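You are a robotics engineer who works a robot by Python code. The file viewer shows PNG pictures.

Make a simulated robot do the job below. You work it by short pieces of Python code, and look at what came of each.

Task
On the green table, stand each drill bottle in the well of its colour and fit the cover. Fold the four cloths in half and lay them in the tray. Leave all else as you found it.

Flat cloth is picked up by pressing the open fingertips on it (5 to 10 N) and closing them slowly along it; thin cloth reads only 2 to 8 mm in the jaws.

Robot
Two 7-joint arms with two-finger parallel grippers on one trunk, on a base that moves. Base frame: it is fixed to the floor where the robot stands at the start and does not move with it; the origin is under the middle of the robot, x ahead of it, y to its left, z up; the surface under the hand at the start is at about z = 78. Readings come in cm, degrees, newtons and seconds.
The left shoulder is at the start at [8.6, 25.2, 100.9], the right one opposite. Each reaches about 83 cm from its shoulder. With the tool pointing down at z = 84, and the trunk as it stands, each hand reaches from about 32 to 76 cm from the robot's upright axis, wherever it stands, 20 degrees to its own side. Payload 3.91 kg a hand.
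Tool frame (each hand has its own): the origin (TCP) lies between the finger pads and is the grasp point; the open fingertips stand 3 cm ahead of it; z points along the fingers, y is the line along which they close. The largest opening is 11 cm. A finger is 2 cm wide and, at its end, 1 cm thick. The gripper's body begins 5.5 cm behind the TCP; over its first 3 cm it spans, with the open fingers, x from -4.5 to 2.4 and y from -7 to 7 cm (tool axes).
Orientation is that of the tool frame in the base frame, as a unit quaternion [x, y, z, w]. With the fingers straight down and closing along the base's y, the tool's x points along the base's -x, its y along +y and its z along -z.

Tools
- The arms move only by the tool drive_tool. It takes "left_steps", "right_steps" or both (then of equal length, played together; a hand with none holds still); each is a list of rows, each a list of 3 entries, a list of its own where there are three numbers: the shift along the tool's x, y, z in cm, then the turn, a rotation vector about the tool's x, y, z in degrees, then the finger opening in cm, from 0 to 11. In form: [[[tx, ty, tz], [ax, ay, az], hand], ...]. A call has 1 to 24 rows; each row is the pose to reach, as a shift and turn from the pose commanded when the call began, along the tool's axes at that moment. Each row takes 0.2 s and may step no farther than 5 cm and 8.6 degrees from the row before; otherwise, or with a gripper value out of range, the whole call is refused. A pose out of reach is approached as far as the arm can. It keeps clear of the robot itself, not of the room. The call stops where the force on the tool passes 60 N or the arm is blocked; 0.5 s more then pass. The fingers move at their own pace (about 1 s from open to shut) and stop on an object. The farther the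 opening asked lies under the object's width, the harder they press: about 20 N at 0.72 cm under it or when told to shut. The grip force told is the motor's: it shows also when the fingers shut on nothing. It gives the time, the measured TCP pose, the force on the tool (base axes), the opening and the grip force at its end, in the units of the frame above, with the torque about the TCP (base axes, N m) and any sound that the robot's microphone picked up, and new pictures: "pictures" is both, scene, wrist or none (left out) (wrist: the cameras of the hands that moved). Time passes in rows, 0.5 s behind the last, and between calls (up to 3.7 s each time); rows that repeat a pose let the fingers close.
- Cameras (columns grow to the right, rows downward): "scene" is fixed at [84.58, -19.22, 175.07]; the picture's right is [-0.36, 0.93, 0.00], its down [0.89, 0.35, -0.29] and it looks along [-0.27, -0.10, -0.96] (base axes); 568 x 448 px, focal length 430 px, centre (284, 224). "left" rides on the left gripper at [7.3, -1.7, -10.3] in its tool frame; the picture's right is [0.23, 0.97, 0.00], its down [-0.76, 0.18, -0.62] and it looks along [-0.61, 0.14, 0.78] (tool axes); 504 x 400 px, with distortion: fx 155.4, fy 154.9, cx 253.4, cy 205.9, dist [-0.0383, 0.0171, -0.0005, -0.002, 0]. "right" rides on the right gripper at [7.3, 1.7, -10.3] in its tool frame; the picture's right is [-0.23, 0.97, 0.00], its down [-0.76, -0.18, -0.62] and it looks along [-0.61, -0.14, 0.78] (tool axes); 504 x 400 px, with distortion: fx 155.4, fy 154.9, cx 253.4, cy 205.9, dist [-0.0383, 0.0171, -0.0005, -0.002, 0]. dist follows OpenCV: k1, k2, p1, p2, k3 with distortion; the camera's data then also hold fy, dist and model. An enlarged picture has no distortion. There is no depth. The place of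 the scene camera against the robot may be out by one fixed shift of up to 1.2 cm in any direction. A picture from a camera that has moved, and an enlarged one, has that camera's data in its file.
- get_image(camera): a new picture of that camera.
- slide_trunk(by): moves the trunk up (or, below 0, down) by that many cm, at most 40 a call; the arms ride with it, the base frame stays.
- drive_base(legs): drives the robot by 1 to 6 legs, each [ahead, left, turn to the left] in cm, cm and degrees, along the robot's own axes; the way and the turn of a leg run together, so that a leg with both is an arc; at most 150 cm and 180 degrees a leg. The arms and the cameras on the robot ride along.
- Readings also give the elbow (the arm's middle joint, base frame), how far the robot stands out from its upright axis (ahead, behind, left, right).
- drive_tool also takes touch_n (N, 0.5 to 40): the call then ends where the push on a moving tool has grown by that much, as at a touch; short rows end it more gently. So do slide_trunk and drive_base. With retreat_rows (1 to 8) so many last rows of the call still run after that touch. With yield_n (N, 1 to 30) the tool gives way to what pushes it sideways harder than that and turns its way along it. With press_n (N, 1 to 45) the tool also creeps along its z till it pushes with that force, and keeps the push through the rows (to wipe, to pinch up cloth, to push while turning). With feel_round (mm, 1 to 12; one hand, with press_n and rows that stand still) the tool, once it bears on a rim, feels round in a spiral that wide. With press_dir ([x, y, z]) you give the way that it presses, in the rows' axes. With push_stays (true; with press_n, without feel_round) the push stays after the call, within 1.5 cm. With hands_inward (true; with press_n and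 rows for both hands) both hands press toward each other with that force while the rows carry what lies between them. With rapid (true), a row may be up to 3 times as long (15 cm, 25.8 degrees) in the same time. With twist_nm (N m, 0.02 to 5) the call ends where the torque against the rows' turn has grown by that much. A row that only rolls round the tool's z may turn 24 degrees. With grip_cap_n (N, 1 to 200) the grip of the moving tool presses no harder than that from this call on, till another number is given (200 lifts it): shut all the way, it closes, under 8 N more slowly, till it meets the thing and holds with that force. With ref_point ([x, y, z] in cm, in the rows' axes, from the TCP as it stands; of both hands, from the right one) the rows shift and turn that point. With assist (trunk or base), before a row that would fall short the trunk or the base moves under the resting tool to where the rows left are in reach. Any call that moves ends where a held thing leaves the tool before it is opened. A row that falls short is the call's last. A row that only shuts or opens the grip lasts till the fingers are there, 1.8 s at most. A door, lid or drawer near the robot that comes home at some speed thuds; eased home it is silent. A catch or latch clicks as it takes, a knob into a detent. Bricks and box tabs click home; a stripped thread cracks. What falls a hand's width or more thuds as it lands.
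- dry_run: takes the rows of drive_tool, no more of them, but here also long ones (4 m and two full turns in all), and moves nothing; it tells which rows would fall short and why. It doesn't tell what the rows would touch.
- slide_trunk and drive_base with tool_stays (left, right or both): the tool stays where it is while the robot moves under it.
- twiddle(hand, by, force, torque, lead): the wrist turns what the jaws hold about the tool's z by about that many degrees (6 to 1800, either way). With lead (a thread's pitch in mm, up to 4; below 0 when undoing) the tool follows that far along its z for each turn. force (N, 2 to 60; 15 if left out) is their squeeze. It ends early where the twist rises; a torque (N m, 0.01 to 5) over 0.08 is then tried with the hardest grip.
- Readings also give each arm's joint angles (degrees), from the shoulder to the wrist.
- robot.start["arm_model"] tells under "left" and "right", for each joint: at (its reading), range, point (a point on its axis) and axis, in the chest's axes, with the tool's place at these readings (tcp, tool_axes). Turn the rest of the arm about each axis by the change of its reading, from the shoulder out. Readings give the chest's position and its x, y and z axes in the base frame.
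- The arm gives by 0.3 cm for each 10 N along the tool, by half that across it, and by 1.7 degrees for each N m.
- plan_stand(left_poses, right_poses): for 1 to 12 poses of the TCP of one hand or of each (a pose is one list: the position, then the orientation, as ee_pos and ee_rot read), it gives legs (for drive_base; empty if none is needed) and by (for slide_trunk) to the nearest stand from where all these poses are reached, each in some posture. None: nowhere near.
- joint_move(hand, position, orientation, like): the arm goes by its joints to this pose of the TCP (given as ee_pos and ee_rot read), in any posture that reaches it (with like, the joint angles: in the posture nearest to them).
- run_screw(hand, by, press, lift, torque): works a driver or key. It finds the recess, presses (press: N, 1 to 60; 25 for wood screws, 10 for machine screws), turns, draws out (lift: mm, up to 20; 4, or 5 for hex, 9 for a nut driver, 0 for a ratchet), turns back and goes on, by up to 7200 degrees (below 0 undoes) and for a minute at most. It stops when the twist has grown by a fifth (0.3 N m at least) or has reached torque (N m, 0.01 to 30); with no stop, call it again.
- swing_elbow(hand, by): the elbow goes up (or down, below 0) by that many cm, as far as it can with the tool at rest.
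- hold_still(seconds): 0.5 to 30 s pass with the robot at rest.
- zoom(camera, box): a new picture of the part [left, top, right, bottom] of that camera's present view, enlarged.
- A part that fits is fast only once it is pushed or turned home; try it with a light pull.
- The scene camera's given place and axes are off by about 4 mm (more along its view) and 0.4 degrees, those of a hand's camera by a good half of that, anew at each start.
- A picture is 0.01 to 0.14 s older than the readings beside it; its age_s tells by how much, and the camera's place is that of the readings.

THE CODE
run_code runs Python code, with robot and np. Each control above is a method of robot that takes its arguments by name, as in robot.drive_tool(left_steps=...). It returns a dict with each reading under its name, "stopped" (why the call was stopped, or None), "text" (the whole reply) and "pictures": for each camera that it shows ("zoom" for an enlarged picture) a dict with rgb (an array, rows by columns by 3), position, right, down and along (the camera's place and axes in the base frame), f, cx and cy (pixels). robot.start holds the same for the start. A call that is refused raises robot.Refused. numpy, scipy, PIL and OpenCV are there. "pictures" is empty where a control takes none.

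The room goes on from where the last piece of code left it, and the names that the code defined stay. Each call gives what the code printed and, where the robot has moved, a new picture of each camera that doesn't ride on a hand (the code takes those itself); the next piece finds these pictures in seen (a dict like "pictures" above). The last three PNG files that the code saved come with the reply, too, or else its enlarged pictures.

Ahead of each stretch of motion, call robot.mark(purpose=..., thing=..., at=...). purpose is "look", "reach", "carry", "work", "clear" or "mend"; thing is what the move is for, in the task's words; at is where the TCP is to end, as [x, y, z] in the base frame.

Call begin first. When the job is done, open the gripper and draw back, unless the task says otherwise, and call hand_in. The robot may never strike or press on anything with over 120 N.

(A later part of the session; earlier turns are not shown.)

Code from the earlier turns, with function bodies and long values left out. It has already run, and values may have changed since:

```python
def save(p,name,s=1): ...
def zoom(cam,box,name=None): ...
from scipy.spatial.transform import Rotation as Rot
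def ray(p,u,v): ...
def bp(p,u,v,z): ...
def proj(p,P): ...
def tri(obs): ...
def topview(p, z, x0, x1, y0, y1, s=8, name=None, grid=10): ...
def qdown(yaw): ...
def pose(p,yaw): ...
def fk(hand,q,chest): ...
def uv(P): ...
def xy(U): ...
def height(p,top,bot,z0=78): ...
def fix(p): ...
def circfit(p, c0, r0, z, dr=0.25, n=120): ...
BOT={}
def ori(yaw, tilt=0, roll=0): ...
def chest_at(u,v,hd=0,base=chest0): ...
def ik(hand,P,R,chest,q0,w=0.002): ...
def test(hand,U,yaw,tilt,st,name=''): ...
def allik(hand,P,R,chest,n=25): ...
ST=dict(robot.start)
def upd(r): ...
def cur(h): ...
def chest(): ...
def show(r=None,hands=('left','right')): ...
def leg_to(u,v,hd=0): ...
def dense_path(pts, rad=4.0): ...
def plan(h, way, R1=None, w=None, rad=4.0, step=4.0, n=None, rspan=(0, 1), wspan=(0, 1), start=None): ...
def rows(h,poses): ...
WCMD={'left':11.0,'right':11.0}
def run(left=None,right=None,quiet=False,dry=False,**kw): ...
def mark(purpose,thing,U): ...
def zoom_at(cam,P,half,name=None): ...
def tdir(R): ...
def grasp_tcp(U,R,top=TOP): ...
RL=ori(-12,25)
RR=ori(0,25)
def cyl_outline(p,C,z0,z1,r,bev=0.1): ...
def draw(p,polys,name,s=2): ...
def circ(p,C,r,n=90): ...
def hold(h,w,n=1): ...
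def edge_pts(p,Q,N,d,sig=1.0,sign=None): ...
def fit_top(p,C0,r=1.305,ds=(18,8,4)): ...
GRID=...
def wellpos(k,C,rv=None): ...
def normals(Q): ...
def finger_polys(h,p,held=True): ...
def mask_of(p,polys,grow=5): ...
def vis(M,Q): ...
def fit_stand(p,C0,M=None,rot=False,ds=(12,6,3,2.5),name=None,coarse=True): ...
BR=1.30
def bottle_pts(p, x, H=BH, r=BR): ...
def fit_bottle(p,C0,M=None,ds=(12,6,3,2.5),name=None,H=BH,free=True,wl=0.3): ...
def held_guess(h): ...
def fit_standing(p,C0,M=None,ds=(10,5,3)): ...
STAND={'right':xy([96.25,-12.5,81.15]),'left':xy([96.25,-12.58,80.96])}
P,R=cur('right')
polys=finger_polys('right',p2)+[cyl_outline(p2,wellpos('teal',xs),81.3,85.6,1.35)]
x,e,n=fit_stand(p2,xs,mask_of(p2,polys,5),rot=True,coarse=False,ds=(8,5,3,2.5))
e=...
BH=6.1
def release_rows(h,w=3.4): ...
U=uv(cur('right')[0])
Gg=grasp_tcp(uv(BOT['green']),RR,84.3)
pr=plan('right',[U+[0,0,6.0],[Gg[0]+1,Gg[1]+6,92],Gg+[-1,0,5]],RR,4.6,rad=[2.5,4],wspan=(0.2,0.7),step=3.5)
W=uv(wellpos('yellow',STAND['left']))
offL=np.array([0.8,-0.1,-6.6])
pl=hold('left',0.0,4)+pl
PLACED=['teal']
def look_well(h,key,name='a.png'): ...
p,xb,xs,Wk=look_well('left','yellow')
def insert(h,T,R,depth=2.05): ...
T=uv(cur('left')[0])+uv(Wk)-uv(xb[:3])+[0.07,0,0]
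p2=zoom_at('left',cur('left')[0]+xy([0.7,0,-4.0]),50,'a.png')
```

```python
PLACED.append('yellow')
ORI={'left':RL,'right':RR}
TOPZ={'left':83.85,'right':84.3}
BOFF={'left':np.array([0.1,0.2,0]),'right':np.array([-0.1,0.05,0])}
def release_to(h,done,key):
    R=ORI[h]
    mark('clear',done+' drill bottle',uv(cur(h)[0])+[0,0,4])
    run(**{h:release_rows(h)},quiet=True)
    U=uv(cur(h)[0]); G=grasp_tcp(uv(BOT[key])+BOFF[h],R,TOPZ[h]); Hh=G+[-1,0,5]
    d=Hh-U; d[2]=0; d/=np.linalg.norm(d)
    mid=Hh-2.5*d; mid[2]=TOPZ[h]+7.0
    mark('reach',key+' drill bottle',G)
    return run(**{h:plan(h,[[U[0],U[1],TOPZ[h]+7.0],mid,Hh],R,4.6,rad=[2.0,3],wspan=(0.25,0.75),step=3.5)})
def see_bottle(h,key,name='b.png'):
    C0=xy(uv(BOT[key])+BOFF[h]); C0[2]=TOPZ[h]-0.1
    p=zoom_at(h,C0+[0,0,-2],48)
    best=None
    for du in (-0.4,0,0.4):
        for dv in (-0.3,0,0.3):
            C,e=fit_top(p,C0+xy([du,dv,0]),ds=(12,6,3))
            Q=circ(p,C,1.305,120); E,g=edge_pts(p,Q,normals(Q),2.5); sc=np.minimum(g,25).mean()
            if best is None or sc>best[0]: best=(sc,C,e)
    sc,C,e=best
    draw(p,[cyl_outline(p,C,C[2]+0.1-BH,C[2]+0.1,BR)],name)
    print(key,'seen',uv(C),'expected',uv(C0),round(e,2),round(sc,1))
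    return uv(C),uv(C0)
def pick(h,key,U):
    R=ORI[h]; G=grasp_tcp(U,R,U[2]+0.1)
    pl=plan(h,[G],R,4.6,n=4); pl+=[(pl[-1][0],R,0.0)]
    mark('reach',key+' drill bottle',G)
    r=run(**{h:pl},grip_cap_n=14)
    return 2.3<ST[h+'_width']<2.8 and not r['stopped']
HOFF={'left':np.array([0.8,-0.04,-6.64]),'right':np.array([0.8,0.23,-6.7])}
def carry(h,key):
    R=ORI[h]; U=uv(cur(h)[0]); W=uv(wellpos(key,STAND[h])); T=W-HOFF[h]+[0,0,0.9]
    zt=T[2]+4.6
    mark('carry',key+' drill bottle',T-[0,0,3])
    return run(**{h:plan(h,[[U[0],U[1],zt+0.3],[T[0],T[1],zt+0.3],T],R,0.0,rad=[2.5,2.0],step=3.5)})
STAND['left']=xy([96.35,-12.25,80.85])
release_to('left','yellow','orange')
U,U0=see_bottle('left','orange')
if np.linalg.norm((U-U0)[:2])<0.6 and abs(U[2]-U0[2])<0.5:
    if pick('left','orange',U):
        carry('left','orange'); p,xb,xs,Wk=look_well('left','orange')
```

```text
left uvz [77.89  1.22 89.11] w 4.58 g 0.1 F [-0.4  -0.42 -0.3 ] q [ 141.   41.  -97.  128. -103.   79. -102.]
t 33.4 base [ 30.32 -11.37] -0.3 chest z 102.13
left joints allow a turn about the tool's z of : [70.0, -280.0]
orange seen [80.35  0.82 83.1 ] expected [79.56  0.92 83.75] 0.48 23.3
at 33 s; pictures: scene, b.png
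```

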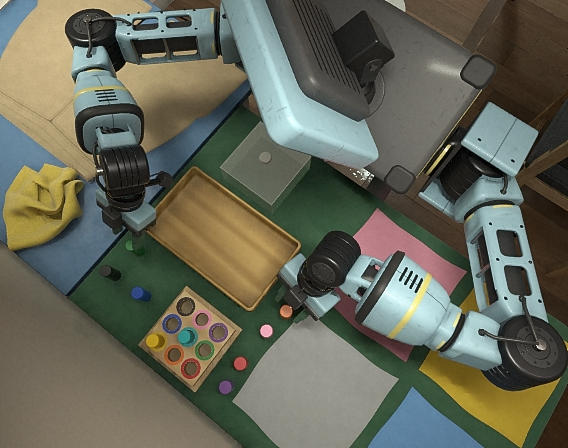

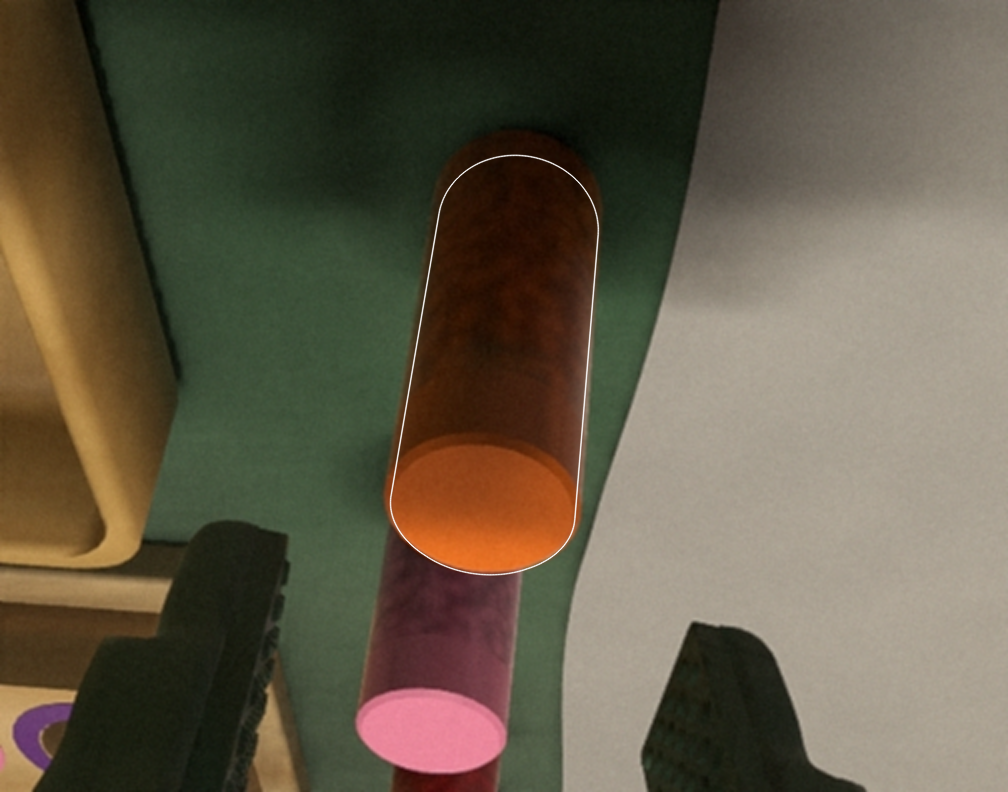

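```python
def see_bottle(h,key,name='b.png'):
    C0=xy(uv(BOT[key])+BOFF[h]); C0[2]=TOPZ[h]-0.1
    p=zoom_at(h,C0+[0,0,-2],48)
    best=None
    for du in (-0.4,0,0.4):
        for dv in (-0.3,0,0.3):
            C,e=fit_top(p,C0+xy([du,dv,0]),ds=(12,6,3))
            Q=circ(p,C,1.305,120); E,g=edge_pts(p,Q,normals(Q),2.5); sc=np.minimum(g,25).mean()
            if best is None or sc>best[0]: best=(sc,C,e)
    sc,C,e=best
    C2=p['position']+(C-p['position'])*1.21/1.305-[0,0,0.1]
    # position along the ray at the expected height, as a cross-check
    C3=p['position']+(C-p['position'])*(C0[2]-p['position'][2])/(C[2]-p['position'][2])
    print('outer',uv(C),'inner',uv(C2),'at z',uv(C3))
    if abs(C2[2]-C0[2])<abs(C[2]-C0[2]): C=C2
    draw(p,[cyl_outline(p,C,C[2]+0.1-BH,C[2]+0.1,BR)],name)
    print(key,'seen',uv(C),'expected',uv(C0),round(e,2),round(sc,1))
    return uv(C),uv(C0)
U,U0=see_bottle('left','orange')
if np.linalg.norm((U-U0)[:2])<0.6 and abs(U[2]-U0[2])<0.5:
    if pick('left','orange',U):
        carry('left','orange'); p,xb,xs,Wk=look_well('left','orange')
```

```text
outer [80.38  0.82 83.06] inner [79.39  0.89 83.85] at z [79.61  0.88 83.75]
orange seen [79.39  0.89 83.85] expected [79.56  0.92 83.75] 0.44 23.1
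left uvz [78.65  1.   84.33] w 2.49 g 12.1 F [-0.36 -0.2  -0.1 ] q [ 136.   40. -101.  127. -110.   76. -100.]
t 35.6 base [ 30.32 -11.37] -0.3 chest z 102.29
left joints allow a turn about the tool's z of : [80.0, -290.0]
left uvz [100.12 -12.26  88.44] w 2.48 g 12.9 F [ 0.26 -0.55 -0.4 ] q [ 133.    3.  -96.   58.  -98.   72. -134.]
t 38.9 base [ 30.32 -11.37] -0.3 chest z 102.2
left joints allow a turn about the tool's z of : [30.0, -310.0]
bottle off [ 1.15 -0.08 -6.77] lean [ 1.63 -0.32] 0.51 121 | stand [ 96.3  -12.15  80.8 ] [ 0.   -0.24  0.06] 0.03 237
well - bottle [-0.43  0.23 -0.85]
at 39 s; pictures: scene, b.png, a.png
```

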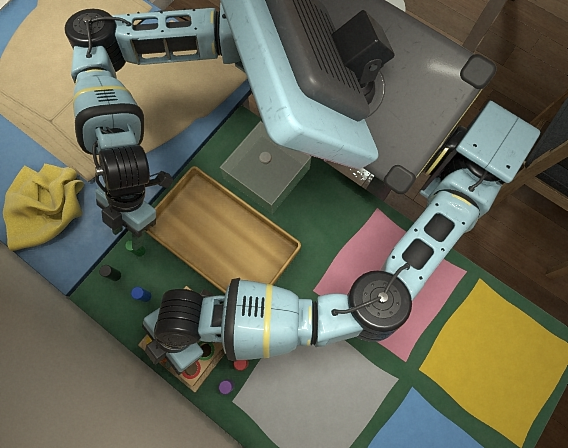

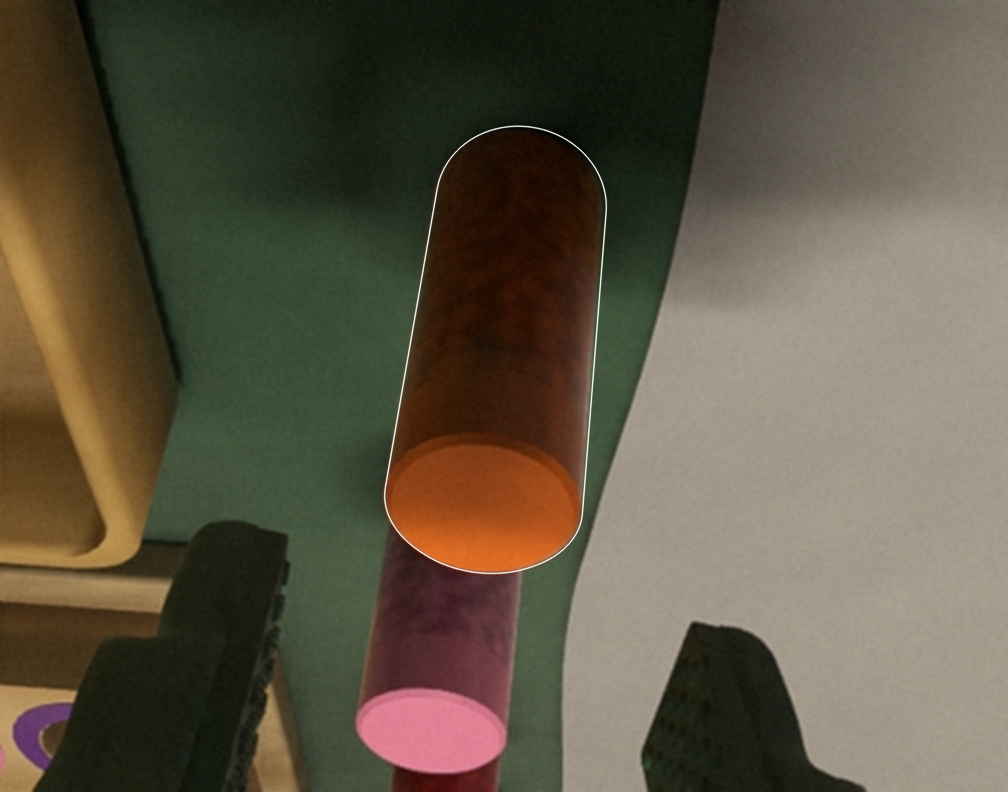

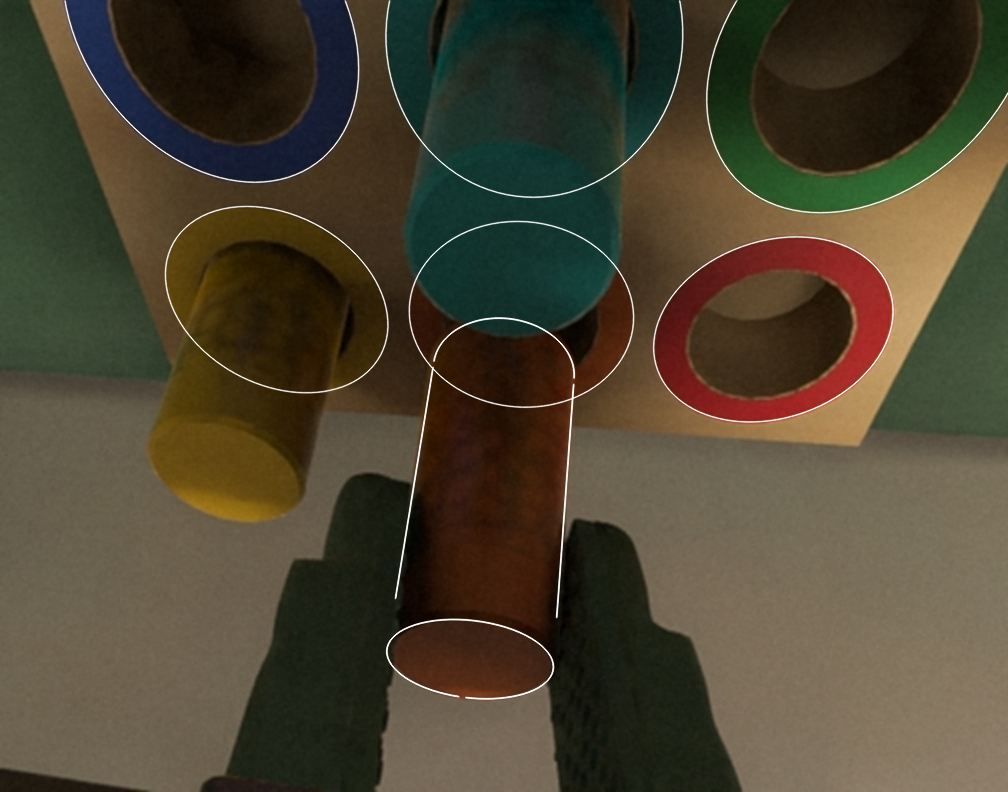

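```python
T=uv(Wk)-np.array([0.83,-0.06,-6.64])
d=insert('left',T,RL)
p2=zoom_at('left',cur('left')[0]+xy([0.7,0,-4.0]),50,'a.png')
```

```text
STOPPED: stopped in row 12 (left hand): the force on the tool changed by as much as was asked; the commanded pose now lies on the row's line, as far along as the tool got
left uvz [ 99.94 -11.98  85.37] w 2.48 g 12.5 F [-0.13 -0.66  0.2 ] q [ 130.    4.  -97.   60. -100.   69. -132.]
t 42.0 base [ 30.32 -11.37] -0.3 chest z 102.19
left joints allow a turn about the tool's z of : [40.0, -310.0]
stopped in row 12 (left hand) : the force on the tool changed by as much as was asked; the commanded pose now lies on the row's line, as far along as the tool got
depth 2.09 at [ 99.94 -11.98  85.37] F [-0.13 -0.66  0.2 ]
at 42 s; pictures: scene, a.png
```

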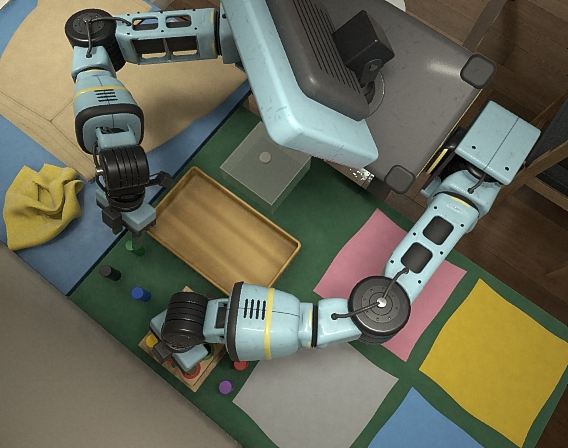

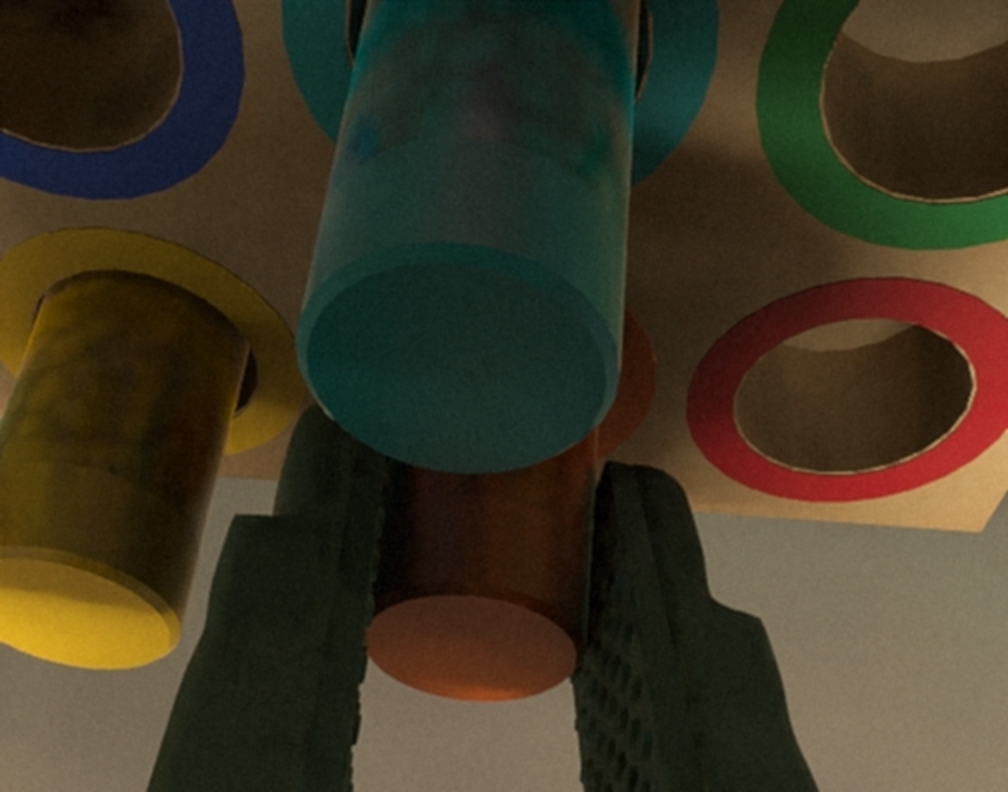

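```python
PLACED.append('orange')
STAND['left']=xy([96.25,-12.2,80.82]);HOFF['left']=np.array([0.83,-0.06,-6.64])
def fetch(h,done,key):
    if done: release_to(h,done,key)
    U,U0=see_bottle(h,key)
    if np.linalg.norm((U-U0)[:2])<0.6 and abs(U[2]-U0[2])<0.45:
        if pick(h,key,U):
            carry(h,key); return look_well(h,key)
p,xb,xs,Wk=fetch('left','orange','red')
```

```text
left uvz [91.84 -0.02 89.16] w 4.58 g 0.1 F [ 0.19 -0.67 -0.6 ] q [ 136.   31.  -96.   97. -102.   74. -123.]
t 44.5 base [ 30.32 -11.37] -0.3 chest z 102.19
left joints allow a turn about the tool's z of : [50.0, -300.0]
outer [93.53 -0.1  83.58] inner [92.6  -0.05 84.33] at z [93.34 -0.09 83.75]
red seen [93.53 -0.1  83.58] expected [93.49 -0.22 83.75] 0.48 21.3
left uvz [92.81 -0.02 84.01] w 2.52 g 10.7 F [ 0.27 -0.23  0.2 ] q [ 132.   30.  -99.   95. -106.   70. -122.]
t 46.5 base [ 30.32 -11.37] -0.3 chest z 102.14
left joints allow a turn about the tool's z of : [50.0, -330.0]
left uvz [99.9  -7.54 88.35] w 2.5 g 12.2 F [ 0.04 -0.51 -0.7 ] q [ 134.   12.  -96.   67.  -98.   71. -134.]
t 48.7 base [ 30.32 -11.37] -0.3 chest z 101.74
left joints allow a turn about the tool's z of : [30.0, -310.0]
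bottle off [ 0.72 -0.08 -6.46] lean [2.01 0.63] 0.43 131 | stand [ 96.27 -12.2   80.8 ] [-0.04 -0.22  0.01] 0.03 154
well - bottle [ 0.16 -0.02 -1.06]
at 49 s; pictures: scene, b.png, a.png
```

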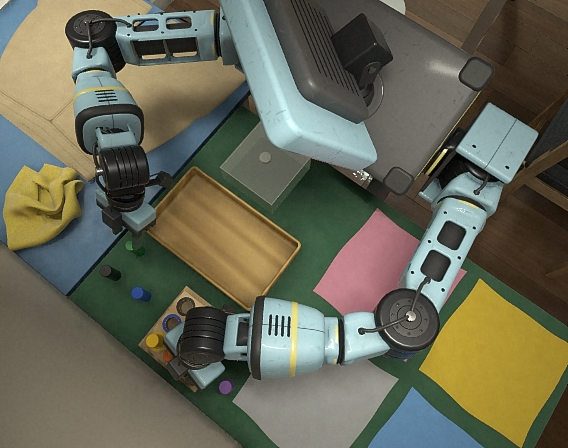

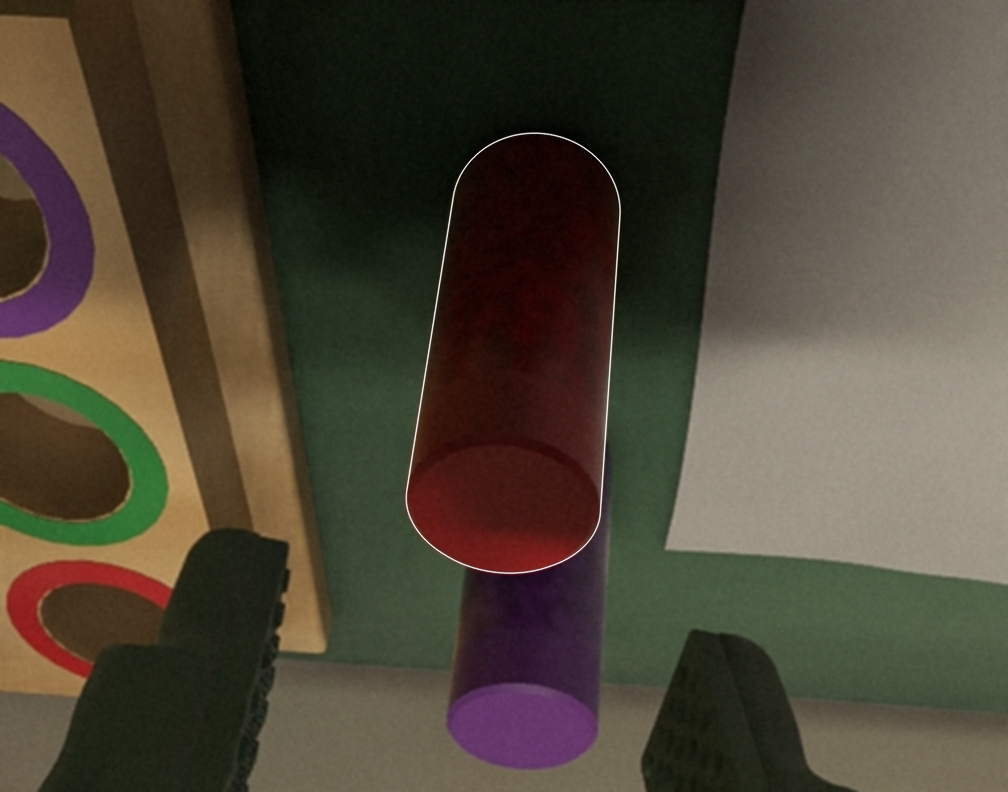

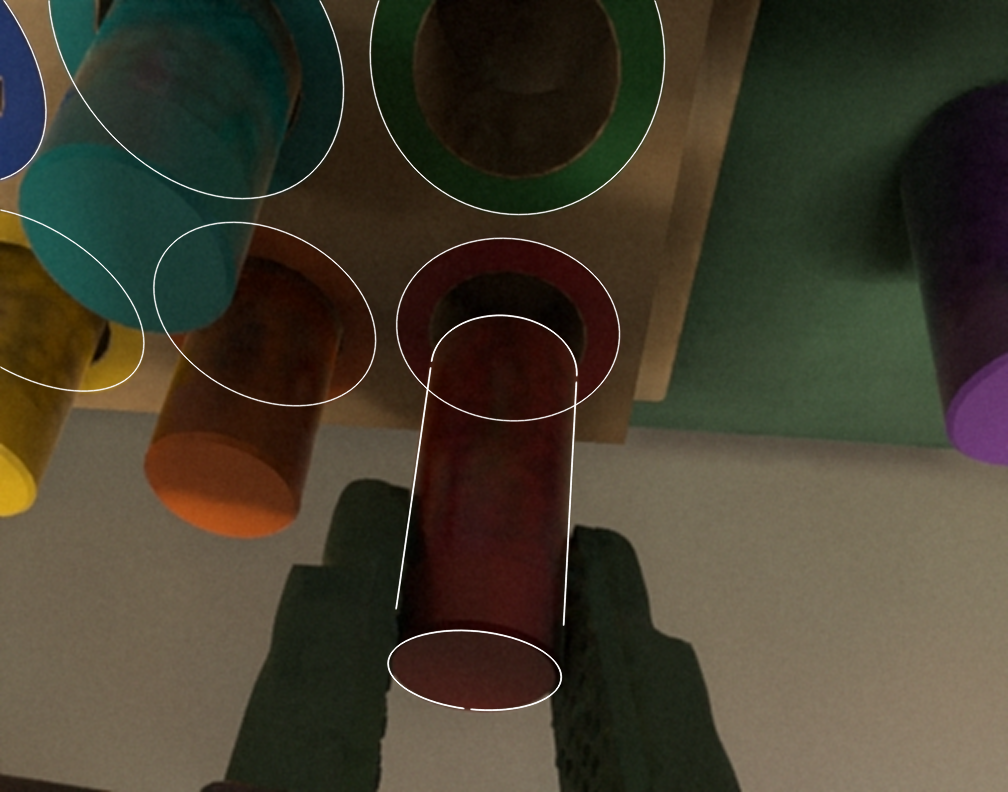

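```python
T=uv(Wk)-np.array([0.70,-0.08,-6.48])
d=insert('left',T,RL)
p2=zoom_at('left',cur('left')[0]+xy([0.7,0,-4.0]),50,'c.png')
if d>1.7:
    PLACED.append('red'); STAND['left']=xy([96.25,-12.25,80.82])
    p,xb,xs,Wk=fetch('left','red','purple')
```

```text
depth 2.13 at [100.08  -7.59  85.17] F [ 0.47 -0.18  3.  ]
left uvz [97.18  0.45 89.15] w 4.46 g 0.0 F [ 0.3  -0.33 -0.1 ] q [ 136.   27.  -96.   83.  -99.   72. -132.]
t 53.7 base [ 30.32 -11.37] -0.3 chest z 101.74
left joints allow a turn about the tool's z of : [40.0, -310.0]
outer [98.88  0.46 83.5 ] inner [97.94  0.51 84.26] at z [98.61  0.48 83.75]
purple seen [98.88  0.46 83.5 ] expected [98.81  0.24 83.75] 0.35 19.8
left uvz [98.13  0.63 84.04] w 2.5 g 11.9 F [-0.21 -0.37  0.  ] q [ 131.   26.  -97.   81. -102.   68. -133.]
t 56.2 base [ 30.32 -11.37] -0.3 chest z 101.74
left joints allow a turn about the tool's z of : [40.0, -340.0]
left uvz [90.87 -7.74 88.37] w 2.5 g 12.2 F [ 0.27 -0.23 -0.1 ] q [ 137.   20.  -97.   93. -102.   75. -116.]
t 58.4 base [ 30.32 -11.37] -0.3 chest z 101.85
left joints allow a turn about the tool's z of : [50.0, -310.0]
bottle off [ 0.7  -0.1  -6.49] lean [1.81 0.67] 0.44 130 | stand [ 96.27 -12.34  80.92] [-0.14 -0.03  0.04] 0.45 293
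well - bottle [ 0.12 -0.   -0.97]
at 58 s; pictures: scene, c.png, b.png, a.png
```

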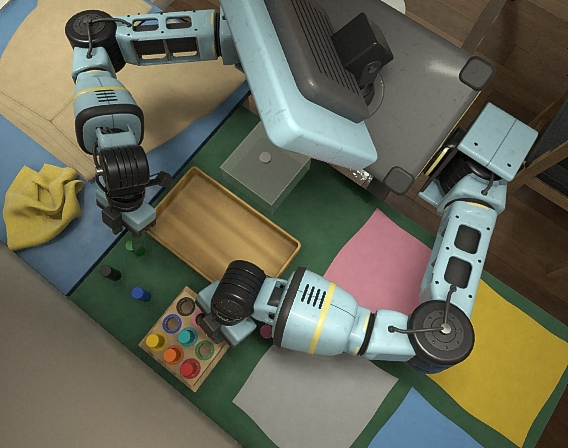

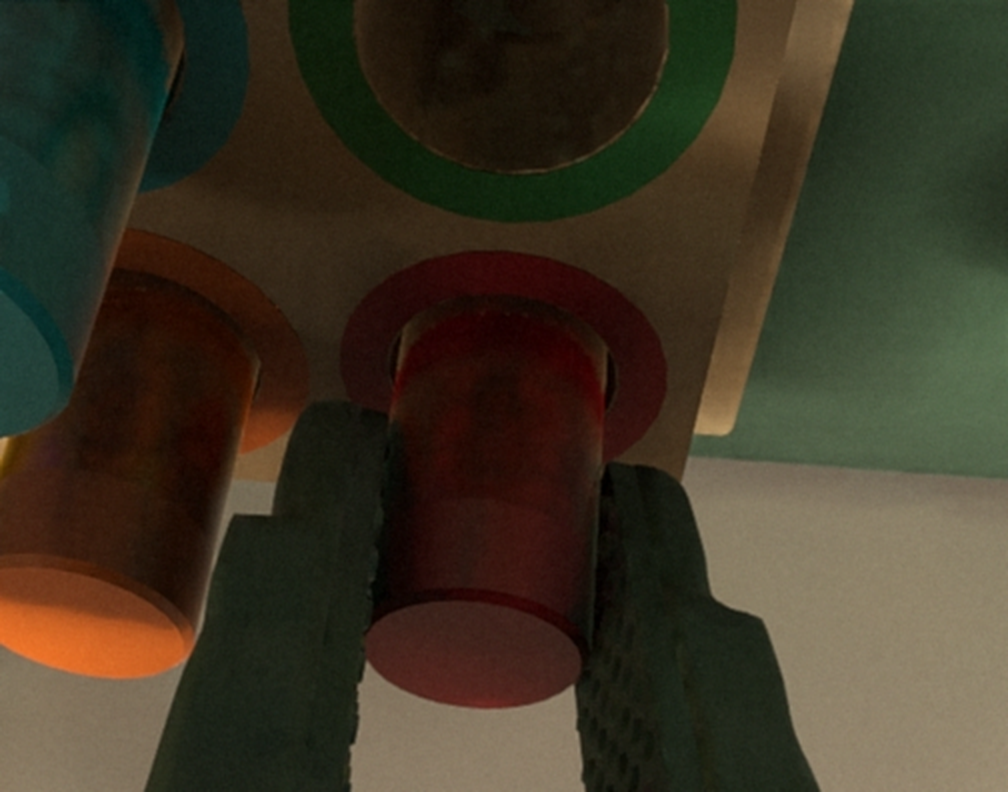

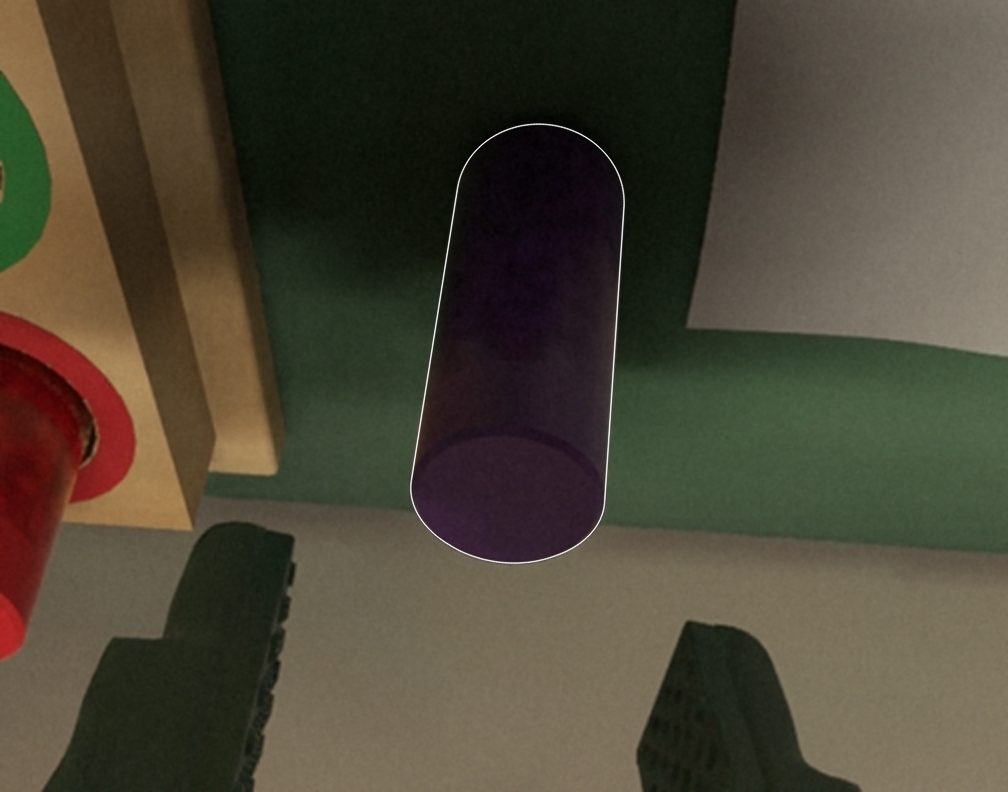

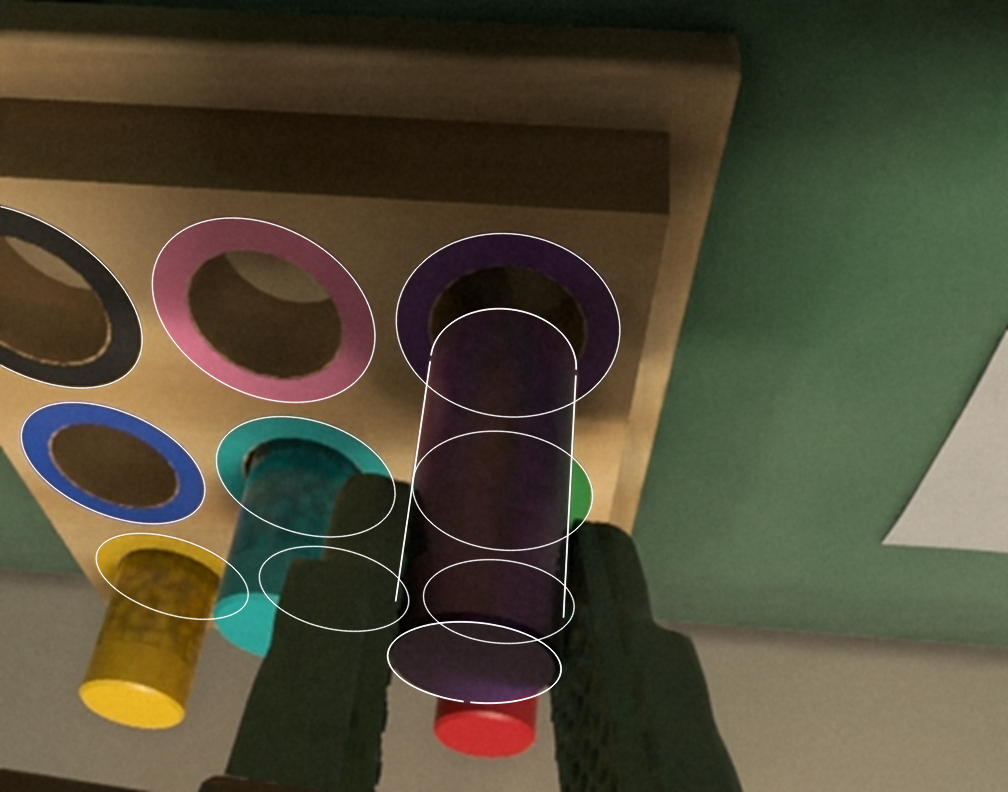

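```python
T=uv(Wk)-np.array([0.68,-0.09,-6.49])
d=insert('left',T,RL)
p2=zoom_at('left',cur('left')[0]+xy([0.7,0,-4.0]),50,'c.png')
if d>1.7:
    PLACED.append('purple'); STAND['left']=xy([96.3,-12.3,80.9]);HOFF['left']=np.array([0.75,-0.08,-6.55])
    p,xb,xs,Wk=fetch('left','purple','pink')
```

```text
STOPPED: stopped in row 12 (left hand): the force on the tool changed by as much as was asked; the commanded pose now lies on the row's line, as far along as the tool got
left uvz [91.05 -7.69 85.29] w 2.5 g 12.4 F [-0.02 -0.32  0.6 ] q [ 134.   20.  -98.   93. -105.   73. -115.]
t 61.5 base [ 30.32 -11.37] -0.3 chest z 101.85
left joints allow a turn about the tool's z of : [60.0, -320.0]
stopped in row 12 (left hand) : the force on the tool changed by as much as was asked; the commanded pose now lies on the row's line, as far along as the tool got
depth 2.11 at [91.05 -7.69 85.29] F [-0.02 -0.32  0.6 ]
left uvz [83.54  0.32 89.24] w 4.47 g 0.1 F [ 0.44 -0.81 -0.3 ] q [ 139.   37.  -95.  116. -102.   78. -110.]
t 63.6 base [ 30.32 -11.37] -0.3 chest z 101.85
left joints allow a turn about the tool's z of : [60.0, -300.0]
outer [85.13  0.11 83.77] inner [84.2   0.18 84.51] at z [85.15  0.11 83.75]
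pink seen [85.13  0.11 83.77] expected [85.24  0.09 83.75] 0.21 21.3
left uvz [84.4   0.25 84.17] w 2.5 g 12.3 F [ 0.52 -0.37 -0.2 ] q [ 134.   36.  -99.  115. -109.   74. -109.]
t 65.7 base [ 30.32 -11.37] -0.3 chest z 101.8
left joints allow a turn about the tool's z of : [60.0, -300.0]
left uvz [ 91.04 -12.25  88.29] w 2.48 g 11.8 F [-0.02 -0.32 -0.1 ] q [ 136.   12.  -96.   86. -102.   76. -115.]
t 68.2 base [ 30.32 -11.37] -0.3 chest z 101.97
left joints allow a turn about the tool's z of : [50.0, -320.0]
bottle off [ 0.84 -0.1  -6.54] lean [1.9  0.36] 0.46 127 | stand [ 96.35 -12.31  80.91] [-0.26 -0.19  0.  ] 0.05 256
well - bottle [-0.07  0.01 -0.87]
at 68 s; pictures: scene, c.png, b.png, a.png
```

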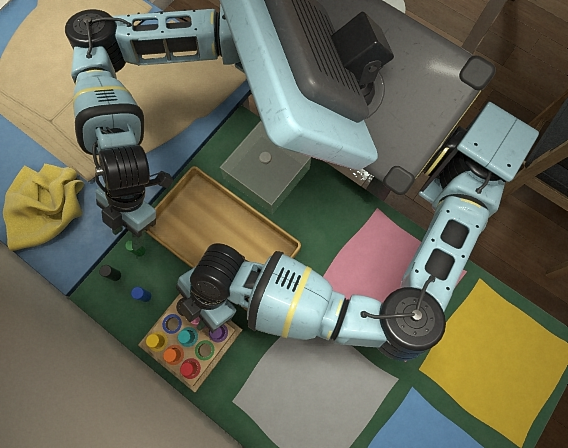

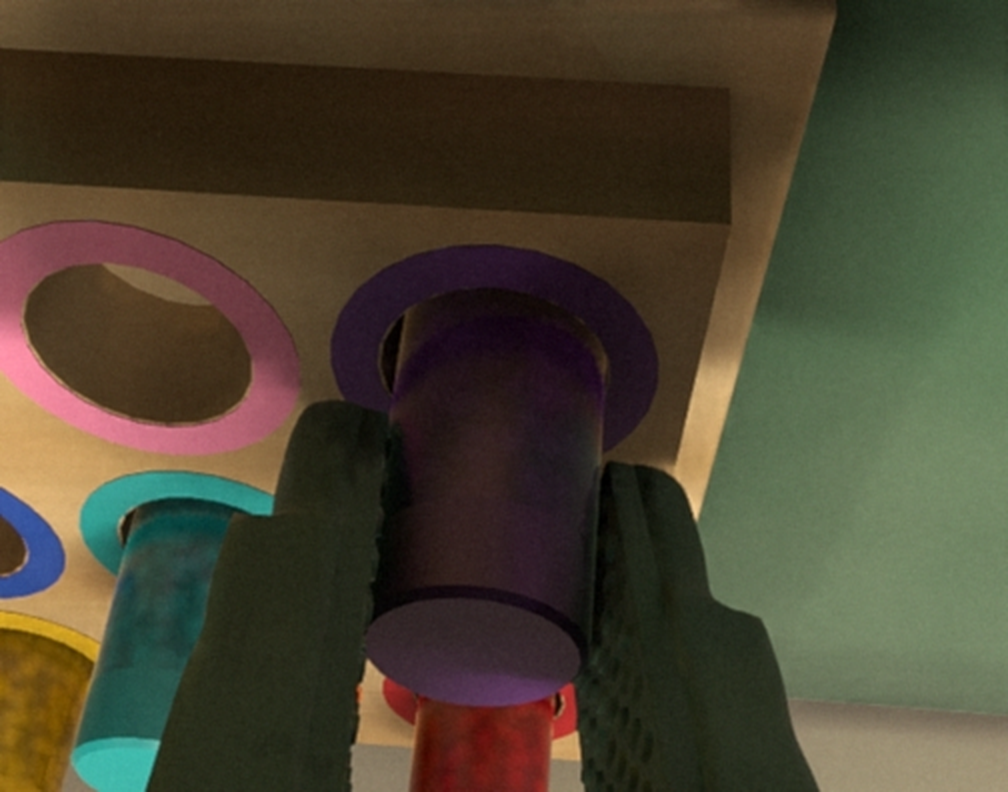

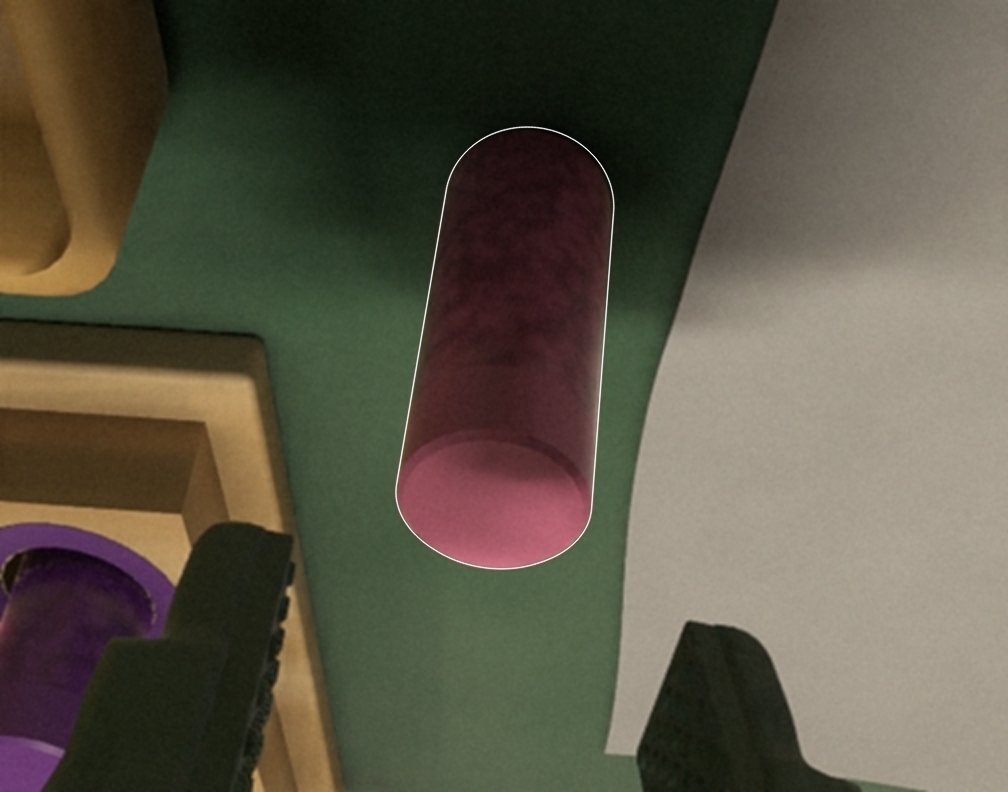

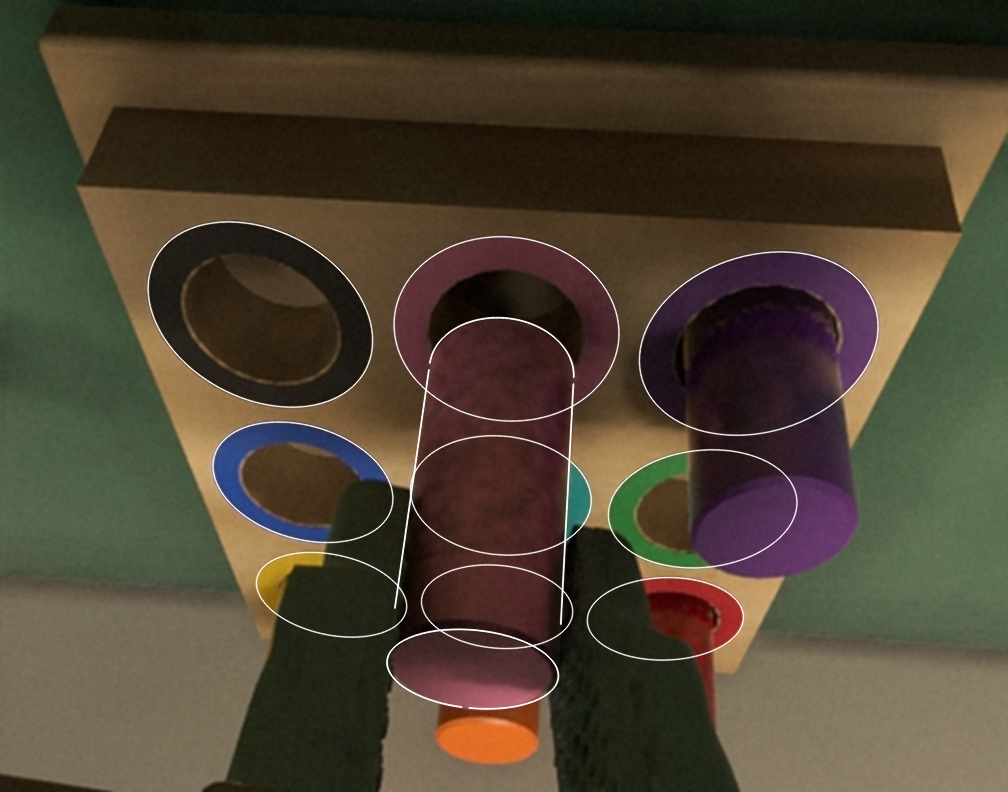

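```python
T=uv(Wk)-np.array([0.80,-0.06,-6.54])
d=insert('left',T,RL)
p2=zoom_at('left',cur('left')[0]+xy([0.7,0,-4.0]),50,'c.png')
U,U0=see_bottle('right','green')
RC=ori(90,0)
Ul=uv(cur('left')[0])
pl=plan('left',[[Ul[0],Ul[1],92.5],[80,16,95]],RC,4.6,rad=2.5,rspan=(0.2,1),wspan=(0.2,0.8))
print(len(pl)); run(left=pl,dry=True)
```

```text
STOPPED: stopped in row 12 (left hand): the force on the tool changed by as much as was asked; the commanded pose now lies on the row's line, as far along as the tool got
left uvz [ 91.05 -12.3   85.35] w 2.48 g 12.8 F [-0.14 -0.25  0.3 ] q [ 133.   12.  -98.   87. -105.   74. -113.]
t 71.2 base [ 30.32 -11.37] -0.3 chest z 101.97
left joints allow a turn about the tool's z of : [60.0, -320.0]
stopped in row 12 (left hand) : the force on the tool changed by as much as was asked; the commanded pose now lies on the row's line, as far along as the tool got
depth 2.08 at [ 91.05 -12.3   85.35] F [-0.14 -0.25  0.3 ]
outer [ 88.56 -34.36  84.07] inner [ 87.63 -34.28  84.83] at z [ 88.42 -34.34  84.2 ]
green seen [ 88.56 -34.36  84.07] expected [ 88.43 -34.82  84.2 ] 0.54 18.2
21
every row is in reach
at 71 s; pictures: scene, c.png, b.png
```

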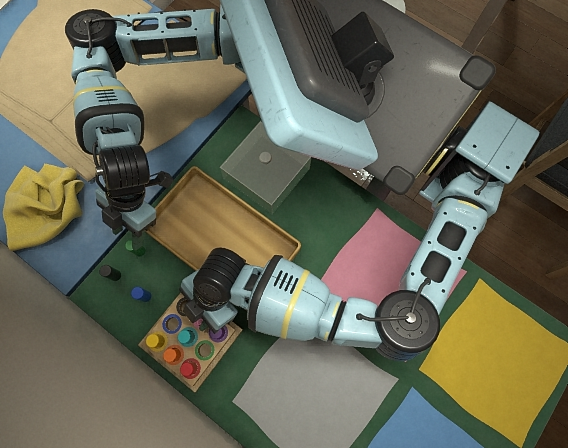

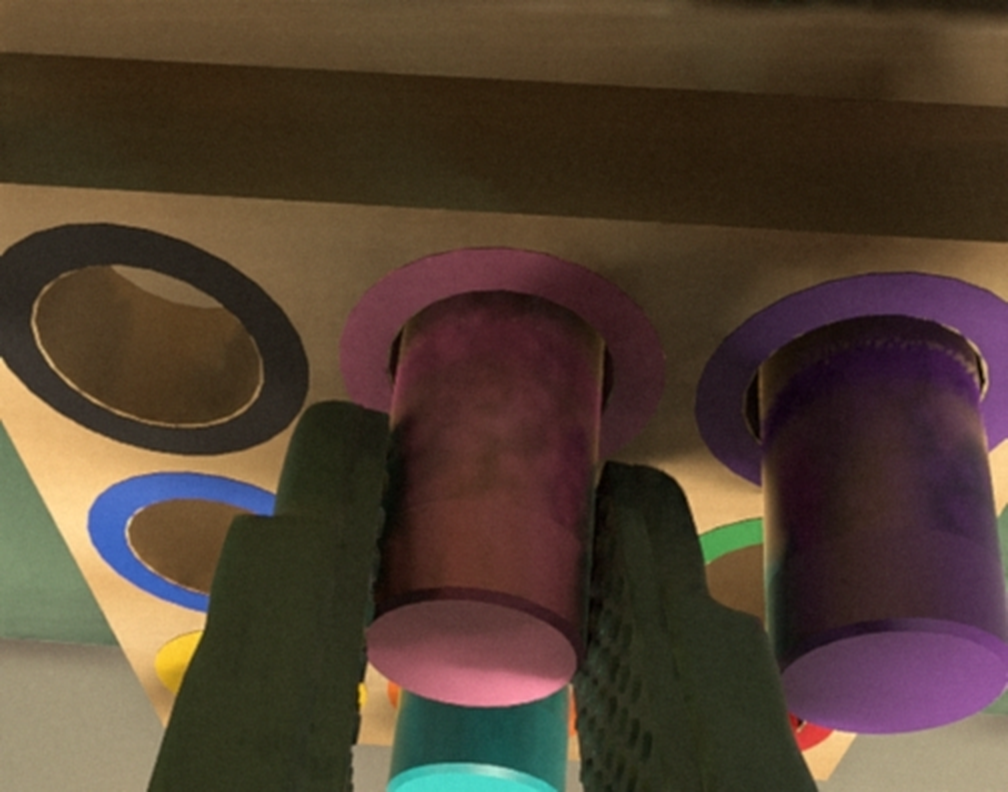

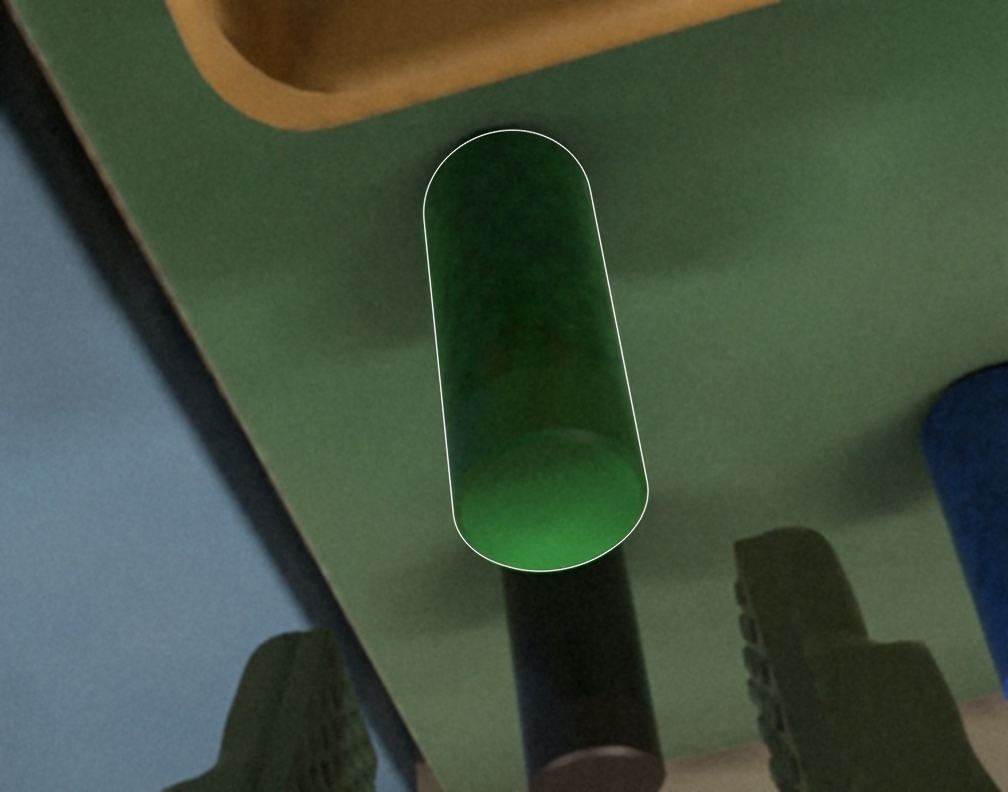

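```python
PLACED.append('pink')
LAT={'left':-0.07,'right':0.22}
def pick(h,key,U):
    R=ORI[h]; G=grasp_tcp(U-np.array([0,LAT[h] if h=='right' else 0,0]),R,U[2]+0.1)
    pl=plan(h,[G],R,4.6,n=4); pl+=[(pl[-1][0],R,0.0)]
    mark('reach',key+' drill bottle',G)
    r=run(**{h:pl},grip_cap_n=14)
    return 2.3<ST[h+'_width']<2.8 and not r['stopped']
mark('clear','pink drill bottle',[80,20,95])
run(left=release_rows('left'),quiet=True)
Ul=uv(cur('left')[0])
pl=plan('left',[[Ul[0],Ul[1],92.5],[80,20,95]],RC,4.6,rad=2.5,rspan=(0.17,1),wspan=(0.2,0.8))
G=grasp_tcp(U-np.array([0,0.22,0]),RR,U[2]+0.1)
pr=plan('right',[G],RR,4.6,n=5)
pr=hold('right',4.6,len(pl)-11)+pr+[(pr[-1][0],RR,0.0)]*6
r=run(left=pl,right=pr,grip_cap_n=14)
STAND['right']=xy([96.06,-12.4,81.4]);HOFF['right']=np.array([0.76,0.23,-6.6])
if 2.3<ST['right_width']<2.8:
    ZH=zoom_at('right',cur('right')[0]+xy([0.7,0,-4.0]),50,'b.png')
    carry('right','green'); p,xb,xs,Wk=look_well('right','green')
```

```text
left uvz [80.08 20.12 94.86] w 4.58 g 0.1 F [-0.11 -0.34 -0.3 ] q [144.  59. -91. 106. -76. 101. -42.]
right uvz [ 87.82 -34.56  84.54] w 2.5 g 12.1 F [-0.57  0.57  0.7 ] q [123.  50. -86. 112.  68. -81.  63.]
t 76.1 base [ 30.32 -11.37] -0.3 chest z 102.02
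left joints allow a turn about the tool's z of : [130.0, -210.0]
right joints allow a turn about the tool's z of : [110.0, -240.0]
right uvz [95.23 -8.05 88.76] w 2.5 g 12.1 F [-0.48  0.59 -0.1 ] q [129.   2. -87.  69.  69. -85.  66.]
t 79.5 base [ 30.32 -11.37] -0.3 chest z 102.03
right joints allow a turn about the tool's z of : [110.0, -240.0]
bottle off [ 0.83  0.19 -6.54] lean [2.6 0.4] 0.49 123 | stand [ 96.06 -12.48  81.41] [-0.58 -0.08  0.09] 0.11 158
well - bottle [-0.04 -0.08 -0.84]
at 80 s; pictures: scene, b.png, a.png
```

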